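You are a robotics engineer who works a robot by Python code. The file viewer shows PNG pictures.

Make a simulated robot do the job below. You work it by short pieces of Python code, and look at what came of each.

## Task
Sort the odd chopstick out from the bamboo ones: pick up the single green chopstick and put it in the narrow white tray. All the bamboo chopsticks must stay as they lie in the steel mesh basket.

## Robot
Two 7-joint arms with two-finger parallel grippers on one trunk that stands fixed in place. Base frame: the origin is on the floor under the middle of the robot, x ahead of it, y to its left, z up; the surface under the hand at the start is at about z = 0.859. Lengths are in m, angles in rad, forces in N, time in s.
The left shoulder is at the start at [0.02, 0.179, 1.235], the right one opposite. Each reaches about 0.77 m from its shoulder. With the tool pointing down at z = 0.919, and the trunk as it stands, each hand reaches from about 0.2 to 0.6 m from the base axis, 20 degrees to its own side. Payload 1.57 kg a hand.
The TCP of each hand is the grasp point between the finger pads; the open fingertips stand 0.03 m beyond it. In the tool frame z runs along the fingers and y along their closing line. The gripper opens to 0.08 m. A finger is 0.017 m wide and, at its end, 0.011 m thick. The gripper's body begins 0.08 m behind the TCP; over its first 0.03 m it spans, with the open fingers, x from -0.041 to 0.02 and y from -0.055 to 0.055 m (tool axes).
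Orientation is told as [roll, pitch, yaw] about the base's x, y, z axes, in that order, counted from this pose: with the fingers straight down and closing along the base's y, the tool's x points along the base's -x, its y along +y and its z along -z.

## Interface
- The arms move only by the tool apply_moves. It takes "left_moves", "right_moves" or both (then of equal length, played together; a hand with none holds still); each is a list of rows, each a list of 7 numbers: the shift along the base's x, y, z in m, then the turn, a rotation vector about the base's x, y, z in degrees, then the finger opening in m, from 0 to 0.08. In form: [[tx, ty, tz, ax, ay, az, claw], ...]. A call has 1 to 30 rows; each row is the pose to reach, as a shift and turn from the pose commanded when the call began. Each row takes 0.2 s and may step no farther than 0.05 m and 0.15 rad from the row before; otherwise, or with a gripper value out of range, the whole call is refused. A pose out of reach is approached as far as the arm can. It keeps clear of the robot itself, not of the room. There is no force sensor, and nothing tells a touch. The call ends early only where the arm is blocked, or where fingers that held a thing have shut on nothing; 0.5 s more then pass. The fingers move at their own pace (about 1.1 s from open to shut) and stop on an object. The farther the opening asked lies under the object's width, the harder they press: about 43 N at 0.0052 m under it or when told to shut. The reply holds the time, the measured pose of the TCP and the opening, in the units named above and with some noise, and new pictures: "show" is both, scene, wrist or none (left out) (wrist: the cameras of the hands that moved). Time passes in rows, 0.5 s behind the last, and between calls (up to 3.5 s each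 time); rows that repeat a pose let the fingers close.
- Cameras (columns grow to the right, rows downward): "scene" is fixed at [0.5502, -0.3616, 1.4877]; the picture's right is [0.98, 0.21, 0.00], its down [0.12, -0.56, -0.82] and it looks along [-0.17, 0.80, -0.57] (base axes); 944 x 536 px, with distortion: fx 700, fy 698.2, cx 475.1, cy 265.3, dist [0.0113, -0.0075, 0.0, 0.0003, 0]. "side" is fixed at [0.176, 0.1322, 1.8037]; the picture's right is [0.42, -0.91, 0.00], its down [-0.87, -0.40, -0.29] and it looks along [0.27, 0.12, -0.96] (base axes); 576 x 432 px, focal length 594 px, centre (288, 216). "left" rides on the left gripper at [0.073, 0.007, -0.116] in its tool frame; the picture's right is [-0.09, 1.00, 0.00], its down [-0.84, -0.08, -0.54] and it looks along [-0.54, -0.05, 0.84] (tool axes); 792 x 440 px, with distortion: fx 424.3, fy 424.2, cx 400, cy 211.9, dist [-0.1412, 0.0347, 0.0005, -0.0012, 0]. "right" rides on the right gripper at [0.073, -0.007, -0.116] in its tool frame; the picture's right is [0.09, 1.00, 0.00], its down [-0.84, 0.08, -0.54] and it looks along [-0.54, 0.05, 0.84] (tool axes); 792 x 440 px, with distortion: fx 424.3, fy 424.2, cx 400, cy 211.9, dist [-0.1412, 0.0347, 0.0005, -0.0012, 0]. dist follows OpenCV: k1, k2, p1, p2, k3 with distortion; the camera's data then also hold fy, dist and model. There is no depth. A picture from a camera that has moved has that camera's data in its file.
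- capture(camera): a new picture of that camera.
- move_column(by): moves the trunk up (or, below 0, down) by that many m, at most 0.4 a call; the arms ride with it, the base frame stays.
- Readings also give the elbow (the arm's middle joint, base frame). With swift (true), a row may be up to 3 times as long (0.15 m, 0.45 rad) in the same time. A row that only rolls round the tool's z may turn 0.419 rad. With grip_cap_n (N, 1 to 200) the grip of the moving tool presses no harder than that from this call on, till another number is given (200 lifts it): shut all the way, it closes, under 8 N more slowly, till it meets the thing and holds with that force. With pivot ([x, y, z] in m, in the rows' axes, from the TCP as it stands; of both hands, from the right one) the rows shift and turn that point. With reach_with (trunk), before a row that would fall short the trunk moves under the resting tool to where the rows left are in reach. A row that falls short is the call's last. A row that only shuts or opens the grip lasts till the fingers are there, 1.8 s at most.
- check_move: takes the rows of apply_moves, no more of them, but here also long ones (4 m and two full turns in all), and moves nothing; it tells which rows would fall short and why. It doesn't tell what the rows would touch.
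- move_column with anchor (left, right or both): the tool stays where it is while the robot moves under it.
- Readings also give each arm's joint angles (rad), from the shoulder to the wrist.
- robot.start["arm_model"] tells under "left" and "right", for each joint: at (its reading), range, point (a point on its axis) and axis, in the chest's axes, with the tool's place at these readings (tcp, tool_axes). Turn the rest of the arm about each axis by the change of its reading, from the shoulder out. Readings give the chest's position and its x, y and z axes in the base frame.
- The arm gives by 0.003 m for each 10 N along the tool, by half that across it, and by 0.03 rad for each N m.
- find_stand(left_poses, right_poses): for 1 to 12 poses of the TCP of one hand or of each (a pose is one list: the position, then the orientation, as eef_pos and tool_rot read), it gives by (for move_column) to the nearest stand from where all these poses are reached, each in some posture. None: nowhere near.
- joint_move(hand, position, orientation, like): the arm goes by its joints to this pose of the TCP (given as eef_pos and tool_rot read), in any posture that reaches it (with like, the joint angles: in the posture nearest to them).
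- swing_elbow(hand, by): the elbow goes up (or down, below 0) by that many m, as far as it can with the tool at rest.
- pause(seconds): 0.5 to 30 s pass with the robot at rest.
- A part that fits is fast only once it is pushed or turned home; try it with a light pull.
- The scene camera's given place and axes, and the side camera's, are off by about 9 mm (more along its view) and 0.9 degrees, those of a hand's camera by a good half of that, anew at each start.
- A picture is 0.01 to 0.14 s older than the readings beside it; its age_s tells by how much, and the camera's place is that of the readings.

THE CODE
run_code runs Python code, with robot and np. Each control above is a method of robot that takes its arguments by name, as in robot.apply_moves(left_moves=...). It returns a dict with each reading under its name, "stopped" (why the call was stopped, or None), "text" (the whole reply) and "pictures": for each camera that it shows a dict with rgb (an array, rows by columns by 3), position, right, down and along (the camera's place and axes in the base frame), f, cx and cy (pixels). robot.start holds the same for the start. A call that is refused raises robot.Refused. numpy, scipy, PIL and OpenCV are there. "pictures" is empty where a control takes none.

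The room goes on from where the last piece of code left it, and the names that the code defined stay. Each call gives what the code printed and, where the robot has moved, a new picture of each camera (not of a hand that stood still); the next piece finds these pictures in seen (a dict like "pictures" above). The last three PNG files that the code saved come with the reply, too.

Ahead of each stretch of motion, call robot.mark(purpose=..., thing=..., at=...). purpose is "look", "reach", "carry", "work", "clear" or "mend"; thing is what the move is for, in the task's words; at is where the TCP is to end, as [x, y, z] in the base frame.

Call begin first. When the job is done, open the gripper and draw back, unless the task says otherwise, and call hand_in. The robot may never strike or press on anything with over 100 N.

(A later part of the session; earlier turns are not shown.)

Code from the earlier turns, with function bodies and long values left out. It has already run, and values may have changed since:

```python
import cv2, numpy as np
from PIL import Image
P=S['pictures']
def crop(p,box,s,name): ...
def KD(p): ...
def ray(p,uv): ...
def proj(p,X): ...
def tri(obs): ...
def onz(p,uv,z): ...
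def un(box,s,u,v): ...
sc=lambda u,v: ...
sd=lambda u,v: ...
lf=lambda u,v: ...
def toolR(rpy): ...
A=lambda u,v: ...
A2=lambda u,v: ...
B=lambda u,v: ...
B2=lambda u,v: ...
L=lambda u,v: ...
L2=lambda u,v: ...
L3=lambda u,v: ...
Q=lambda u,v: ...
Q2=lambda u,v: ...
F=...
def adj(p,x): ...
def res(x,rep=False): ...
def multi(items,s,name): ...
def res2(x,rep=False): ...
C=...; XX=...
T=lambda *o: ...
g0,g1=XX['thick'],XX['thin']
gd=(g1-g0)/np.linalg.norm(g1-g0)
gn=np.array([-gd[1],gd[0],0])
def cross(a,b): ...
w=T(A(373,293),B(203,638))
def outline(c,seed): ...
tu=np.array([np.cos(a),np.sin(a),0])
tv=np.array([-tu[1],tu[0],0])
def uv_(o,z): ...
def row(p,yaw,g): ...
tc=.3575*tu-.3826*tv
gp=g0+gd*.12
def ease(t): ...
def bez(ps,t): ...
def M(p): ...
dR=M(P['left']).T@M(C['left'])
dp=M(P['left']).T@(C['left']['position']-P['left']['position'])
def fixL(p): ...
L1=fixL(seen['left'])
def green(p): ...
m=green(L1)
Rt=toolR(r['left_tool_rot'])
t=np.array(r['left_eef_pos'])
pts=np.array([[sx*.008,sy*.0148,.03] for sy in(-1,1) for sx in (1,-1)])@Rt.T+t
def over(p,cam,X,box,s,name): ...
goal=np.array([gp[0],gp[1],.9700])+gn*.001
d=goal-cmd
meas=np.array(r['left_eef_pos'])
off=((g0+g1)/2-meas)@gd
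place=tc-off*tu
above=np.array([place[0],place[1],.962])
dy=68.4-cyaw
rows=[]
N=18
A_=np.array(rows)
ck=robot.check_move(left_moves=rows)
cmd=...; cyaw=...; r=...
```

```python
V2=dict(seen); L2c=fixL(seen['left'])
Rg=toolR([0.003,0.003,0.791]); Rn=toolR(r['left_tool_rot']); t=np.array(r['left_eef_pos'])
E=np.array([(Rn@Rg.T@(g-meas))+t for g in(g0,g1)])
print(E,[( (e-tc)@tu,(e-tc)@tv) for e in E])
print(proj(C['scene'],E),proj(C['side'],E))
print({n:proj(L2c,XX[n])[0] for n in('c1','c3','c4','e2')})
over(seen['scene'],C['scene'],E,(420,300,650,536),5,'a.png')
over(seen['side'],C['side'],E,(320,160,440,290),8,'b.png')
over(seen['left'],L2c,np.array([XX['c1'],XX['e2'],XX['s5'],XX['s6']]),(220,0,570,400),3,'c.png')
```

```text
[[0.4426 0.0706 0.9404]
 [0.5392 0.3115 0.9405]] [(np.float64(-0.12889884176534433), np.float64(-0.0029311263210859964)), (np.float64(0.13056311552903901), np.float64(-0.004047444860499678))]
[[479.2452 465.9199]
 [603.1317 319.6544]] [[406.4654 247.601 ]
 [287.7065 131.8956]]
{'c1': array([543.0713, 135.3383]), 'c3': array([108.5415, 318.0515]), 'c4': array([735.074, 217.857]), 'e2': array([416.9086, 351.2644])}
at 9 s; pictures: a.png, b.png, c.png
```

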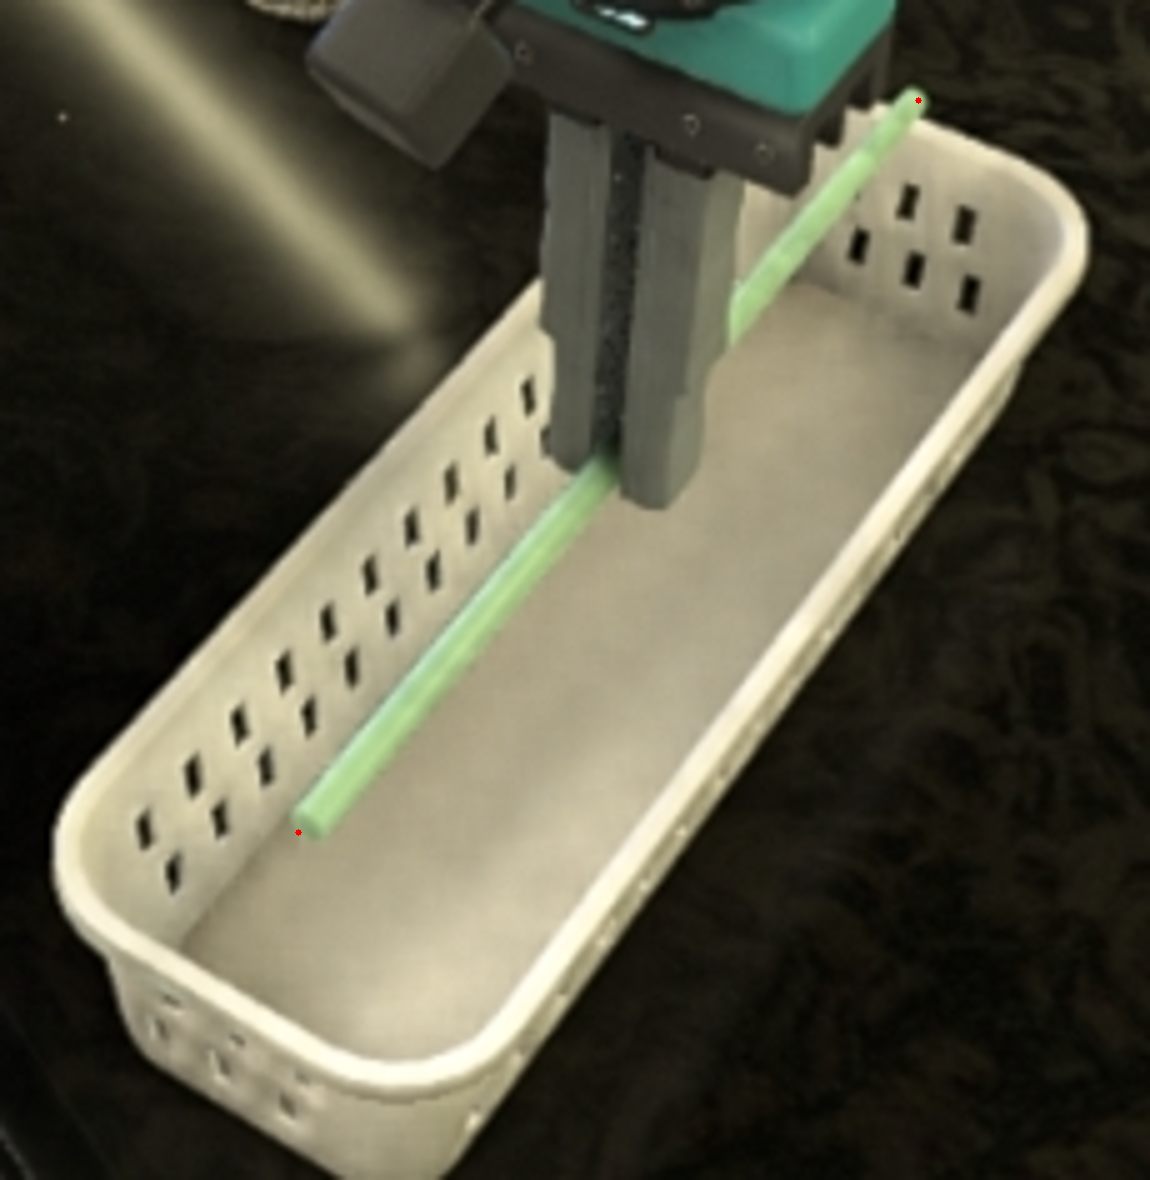

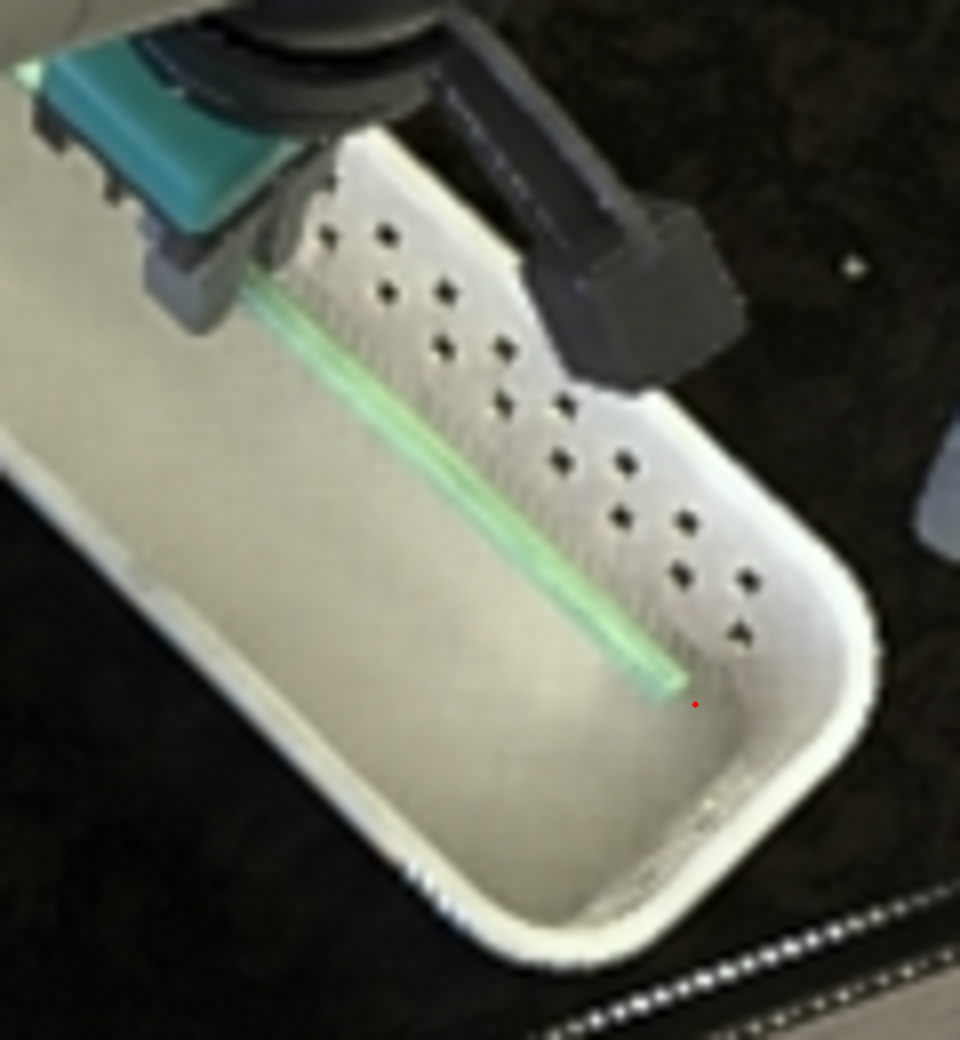

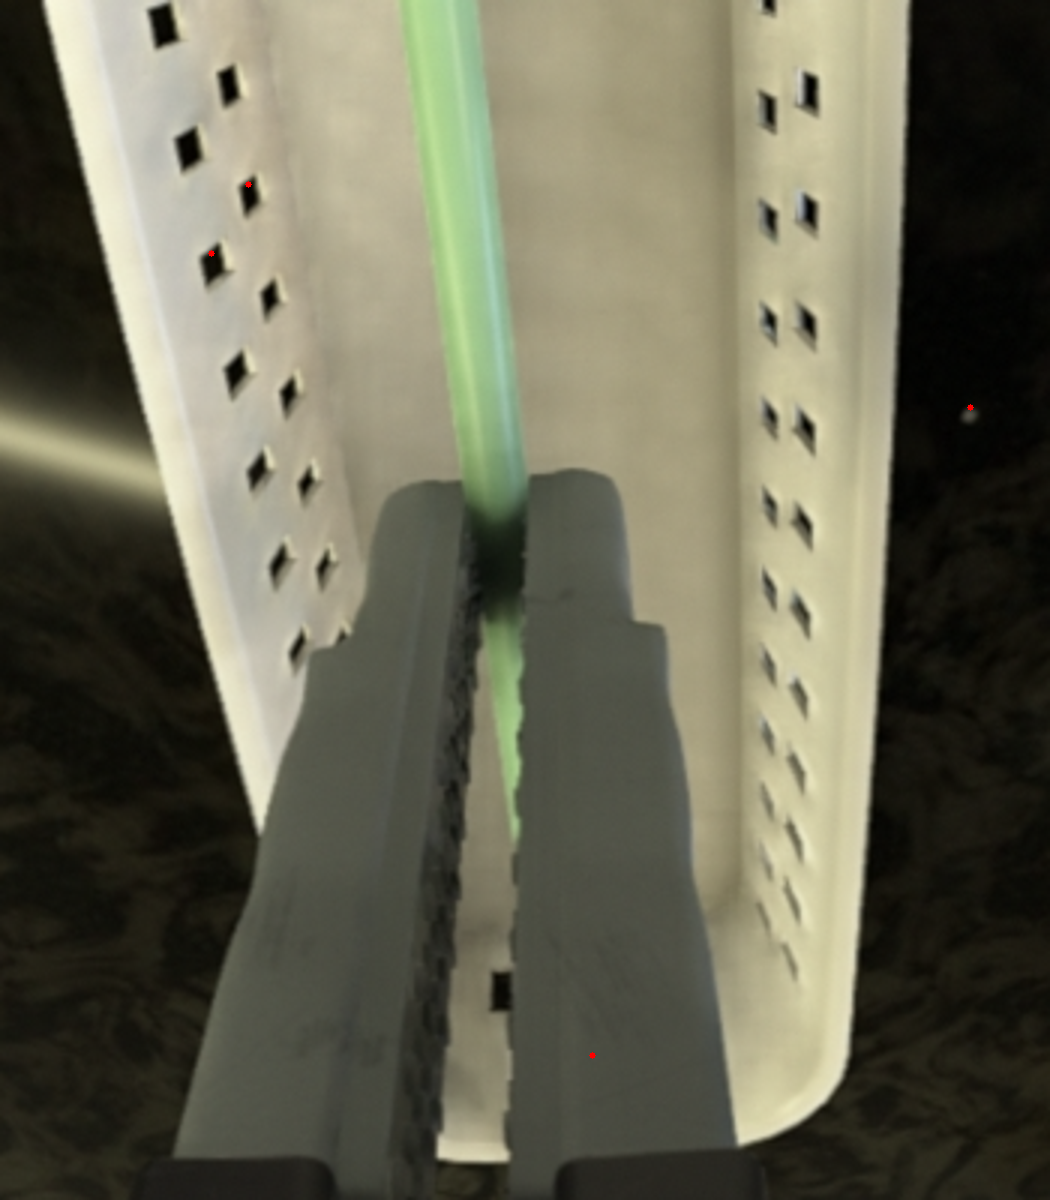

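```python
d=-.002*tu+.003*tv+np.array([0,0,-.069])
rows=[list(d*ease(i/6))+[0,0,0,0] for i in range(1,7)]
r=robot.apply_moves(left_moves=rows,show='both'); print(r['text'])
cmd=cmd+d
Rn=toolR(r['left_tool_rot']); t=np.array(r['left_eef_pos'])
E=np.array([(Rn@Rg.T@(g-meas))+t for g in(g0,g1)]); print(E)
over(r['pictures']['scene'],C['scene'],np.vstack([E,XX['e2']]),(420,300,650,536),5,'a.png')
```

```text
time: 10.7
left_eef_pos: [0.4825, 0.186, 0.8944]
left_tool_rot: [0.0, 0.001, 1.19]
left_gripper_width: 0.0062
left_joint angles: [1.424, 0.616, -1.799, 1.29, 1.541, -1.237, 1.883]
left_elbow: [0.2726, 0.3266, 1.1923]
right_eef_pos: [0.4016, 0.0214, 1.2366]
right_tool_rot: [0.002, 0.001, 0.002]
right_gripper_width: 0.0799
right_joint angles: [1.878, 0.166, -1.265, 1.312, -1.347, 1.981, -1.901]
right_elbow: [0.296, -0.1974, 1.3351]
left joints allow a turn about the tool's z of: [4.887, -1.047]
trunk travel left (down, up): [-0.288, 0.282]
chest position: [-0.0003, -0.0, 1.236]
chest axes: [[1.0, 0.0, 0.0], [0.0, 1.0, 0.0], [0.0, 0.0, 1.0]]
[[0.438  0.0715 0.8718]
 [0.535  0.3122 0.8719]]
at 11 s; pictures: scene, left, side, a.png
```

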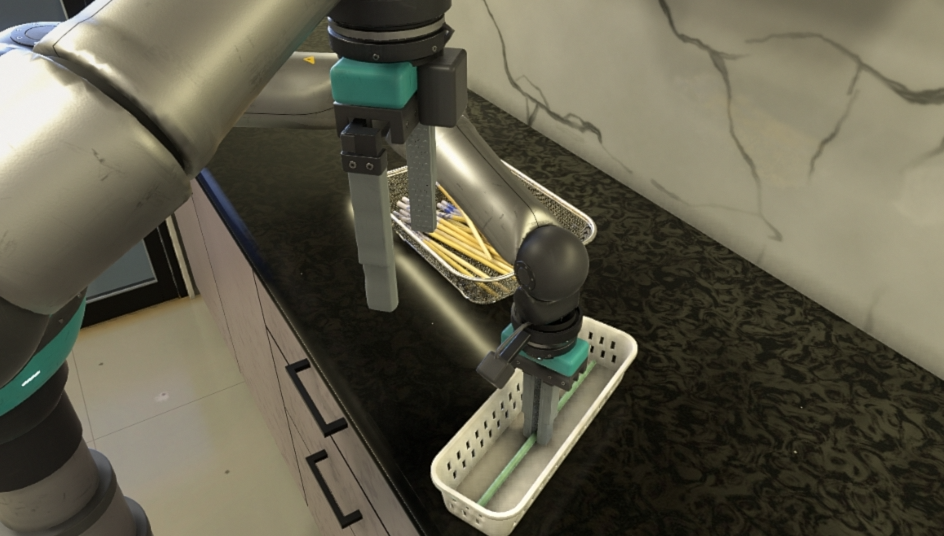

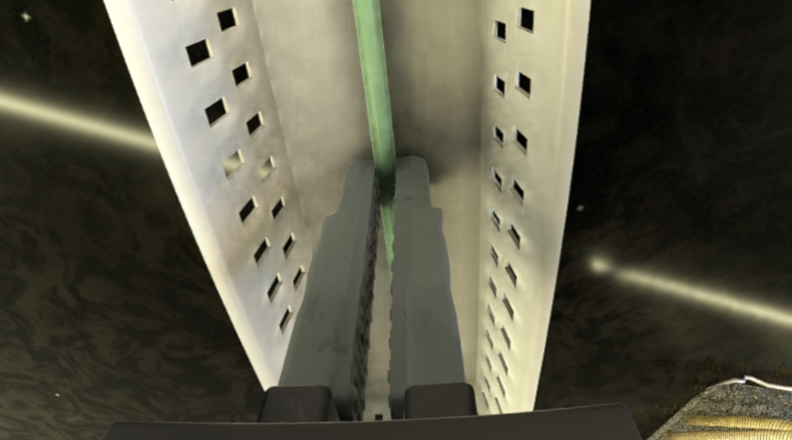

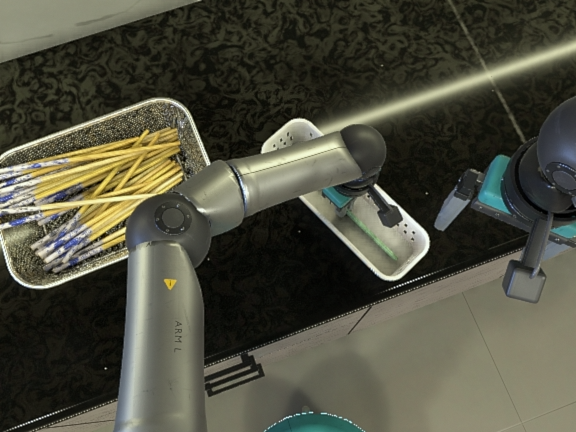

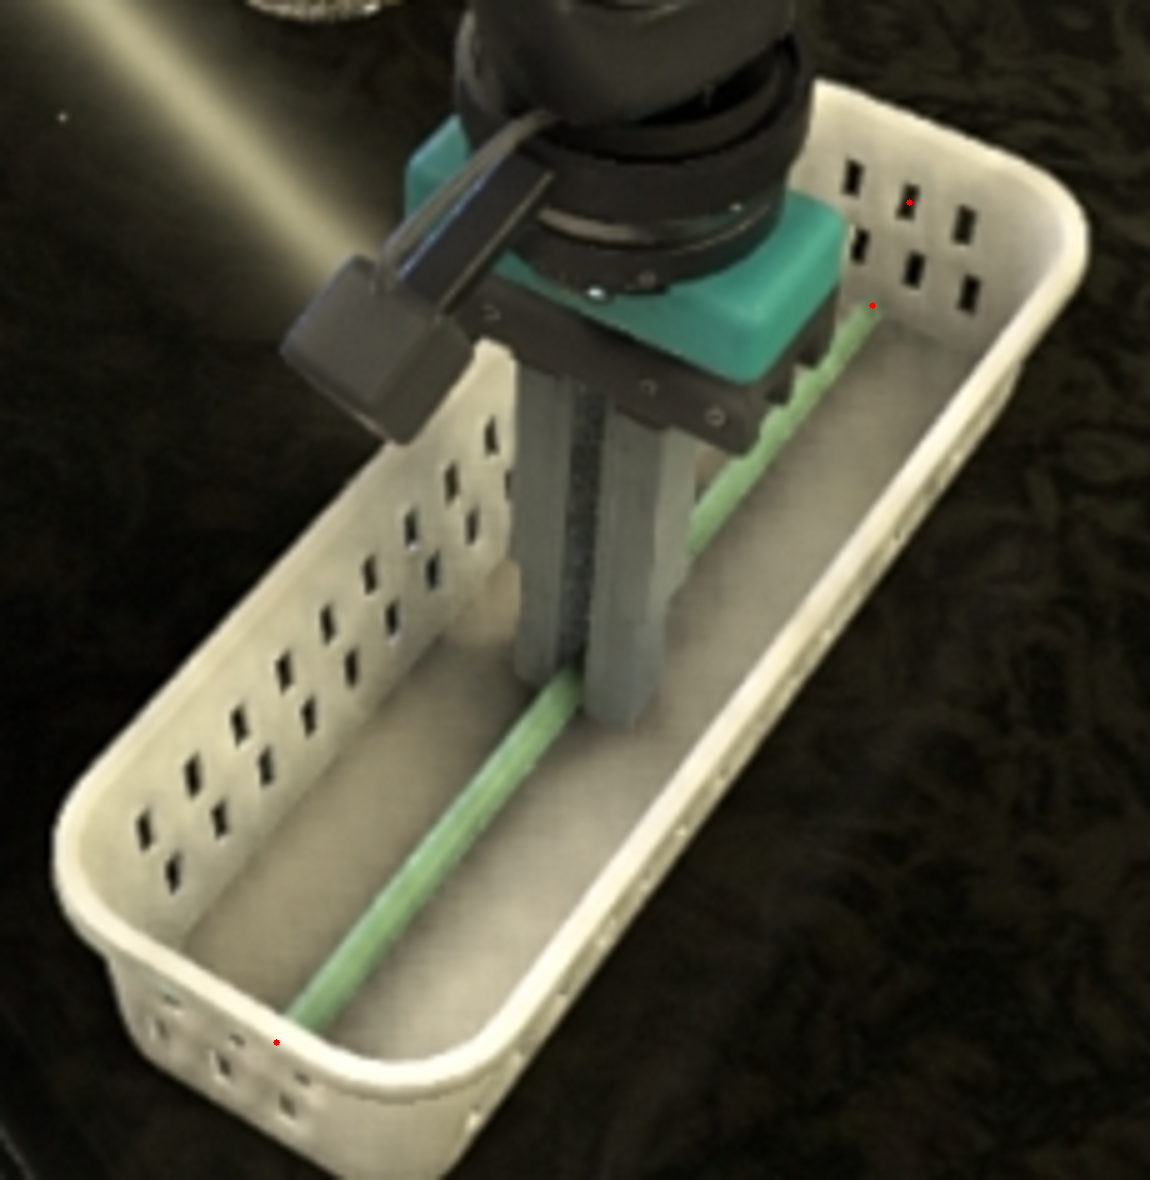

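```python
end=np.array([.44,.29,1.08]); rows=[[0,0,0,0,0,0,.026]];N=10
for i in range(1,N+1):
    p=bez([cmd,cmd+[0,0,.09],cmd+[0,0,.15],end],ease(i/N))
    rows.append(list(p-cmd)+[0,0,0,.026 if p[2]<1.02 else .08])
ck=robot.check_move(left_moves=rows); print(ck['text'])
if 'every row' in ck['text']:
    robot.mark(purpose='clear',thing='green chopstick',at=list(end))
    r=robot.apply_moves(left_moves=rows,show='both'); print(r['text'])
    pr=robot.capture(camera='right')['pictures']['right']
    crop(pr,(390,10,792,230),3,'a.png')
    b=(380,125,610,315)
    Image.fromarray(np.hstack([np.array(Image.fromarray(p['rgb']).crop(b).resize((920,760),Image.BICUBIC)) for p in(P['scene'],r['pictures']['scene'])])).save('b.png')
```

```text
every row is in reach
time: 13.7
left_eef_pos: [0.4416, 0.2901, 1.0816]
left_tool_rot: [0.0, 0.006, 1.191]
left_gripper_width: 0.0792
left_joint angles: [1.822, 0.991, -1.737, 1.548, 1.712, -1.618, 1.74]
left_elbow: [0.1999, 0.4087, 1.2766]
right_eef_pos: [0.4016, 0.0214, 1.2366]
right_tool_rot: [0.002, 0.001, 0.002]
right_gripper_width: 0.0799
right_joint angles: [1.883, 0.162, -1.262, 1.306, -1.346, 1.986, -1.902]
right_elbow: [0.2944, -0.1976, 1.3322]
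left joints allow a turn about the tool's z of: [4.712, -1.222]
trunk travel left (down, up): [-0.288, 0.282]
chest position: [0.0006, -0.0009, 1.2333]
chest axes: [[1.0, 0.0, 0.0], [0.0, 1.0, 0.0001], [0.0, -0.0001, 1.0]]
at 14 s; pictures: scene, left, side, a.png, b.png
```

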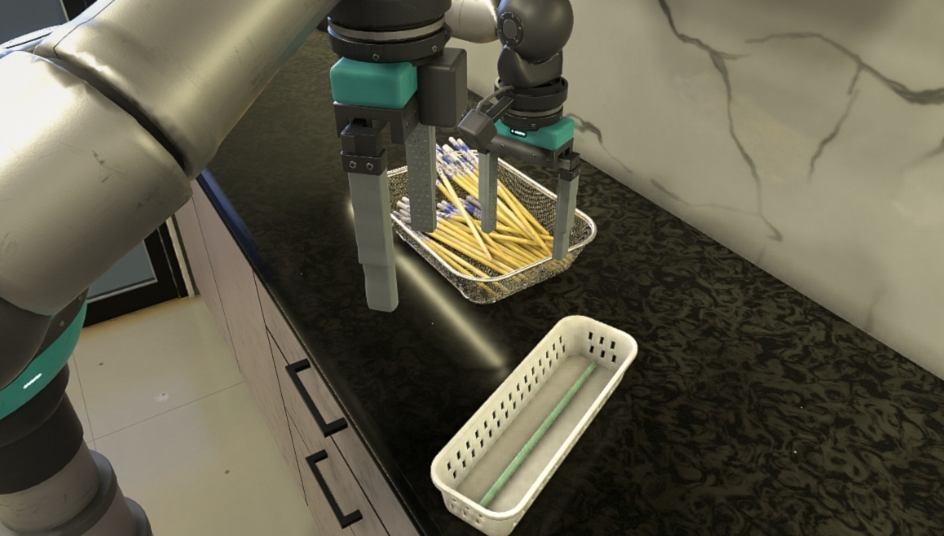

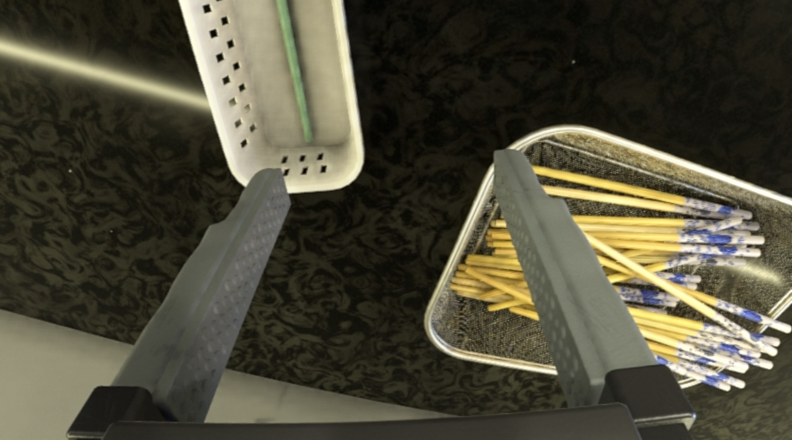

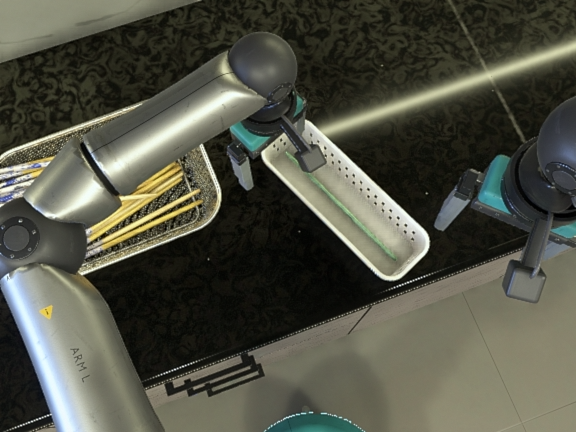

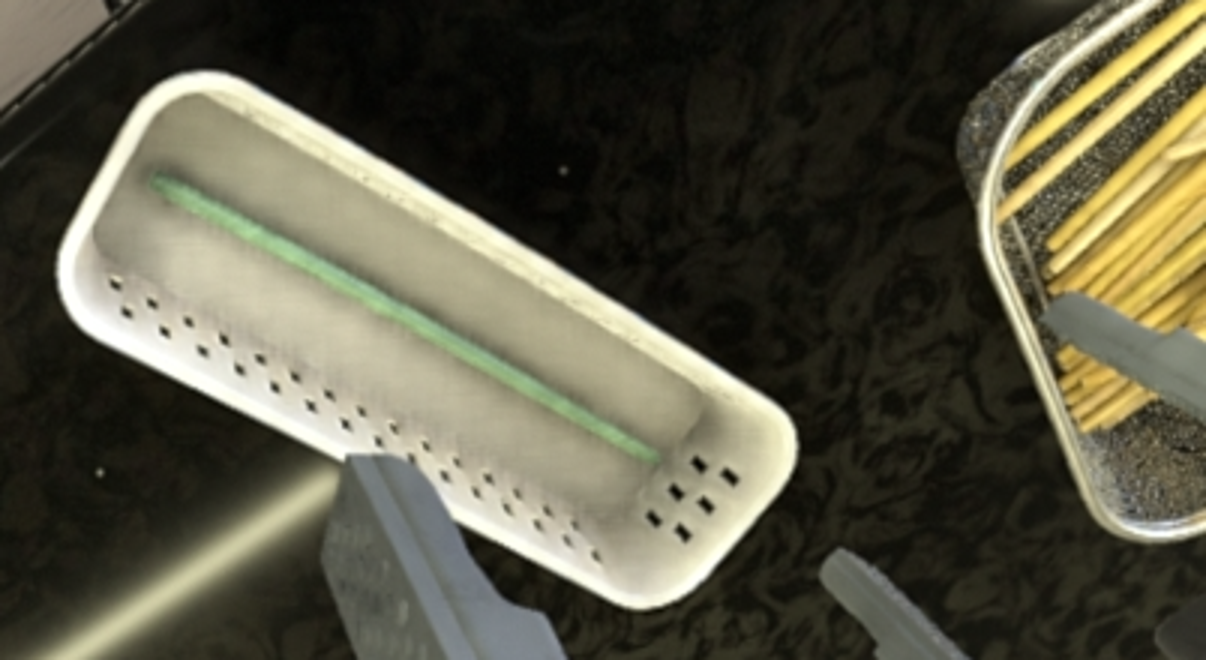

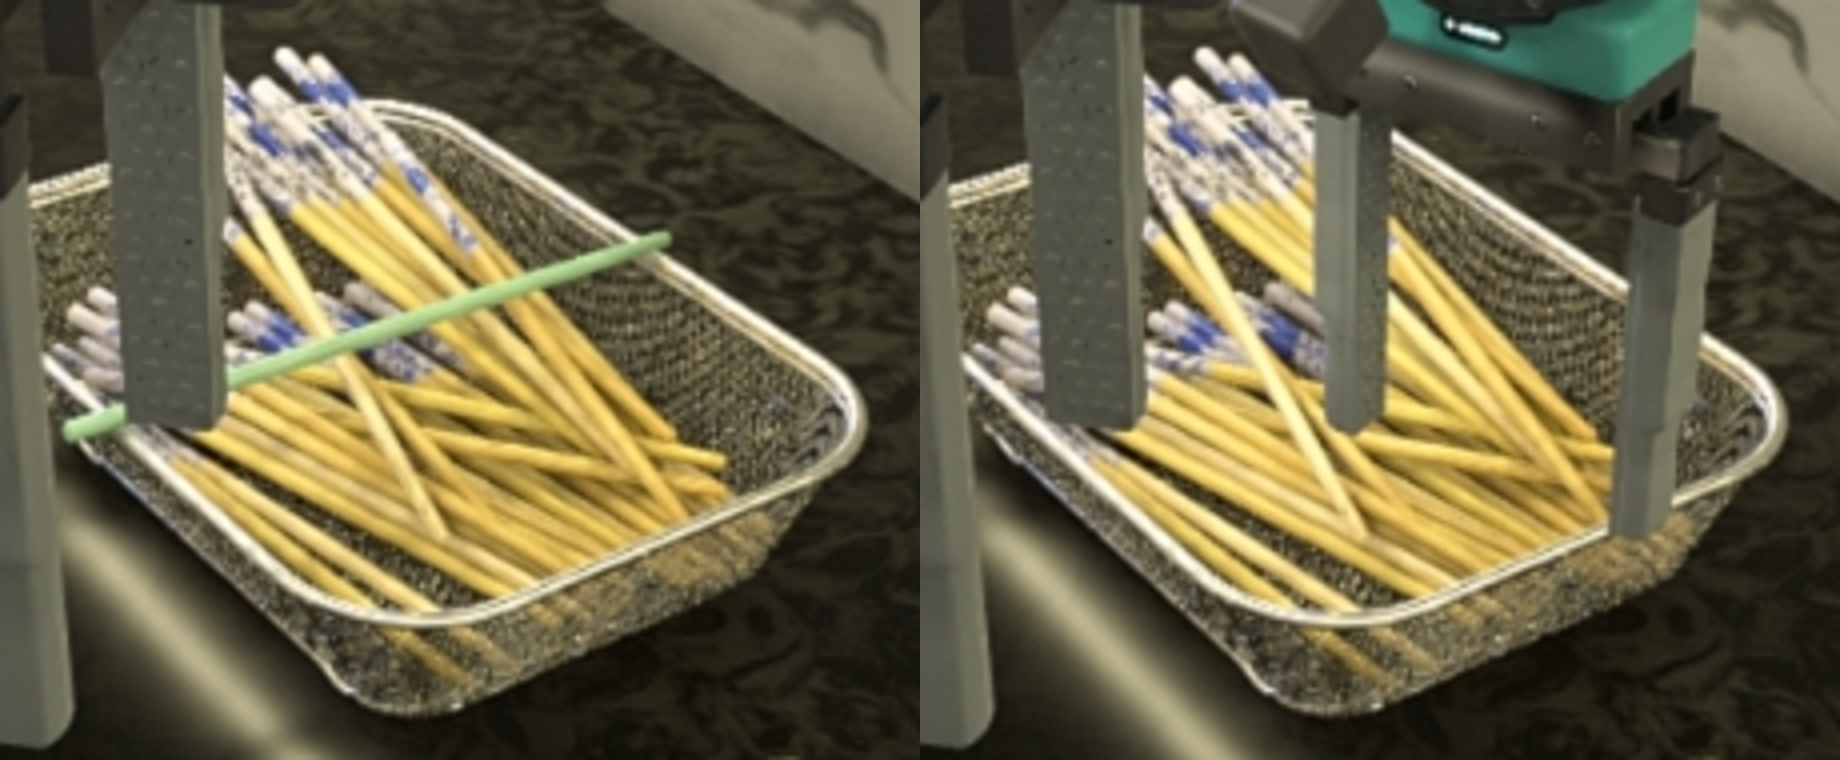

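Request:
hand_in()

```text
Handed in.
```

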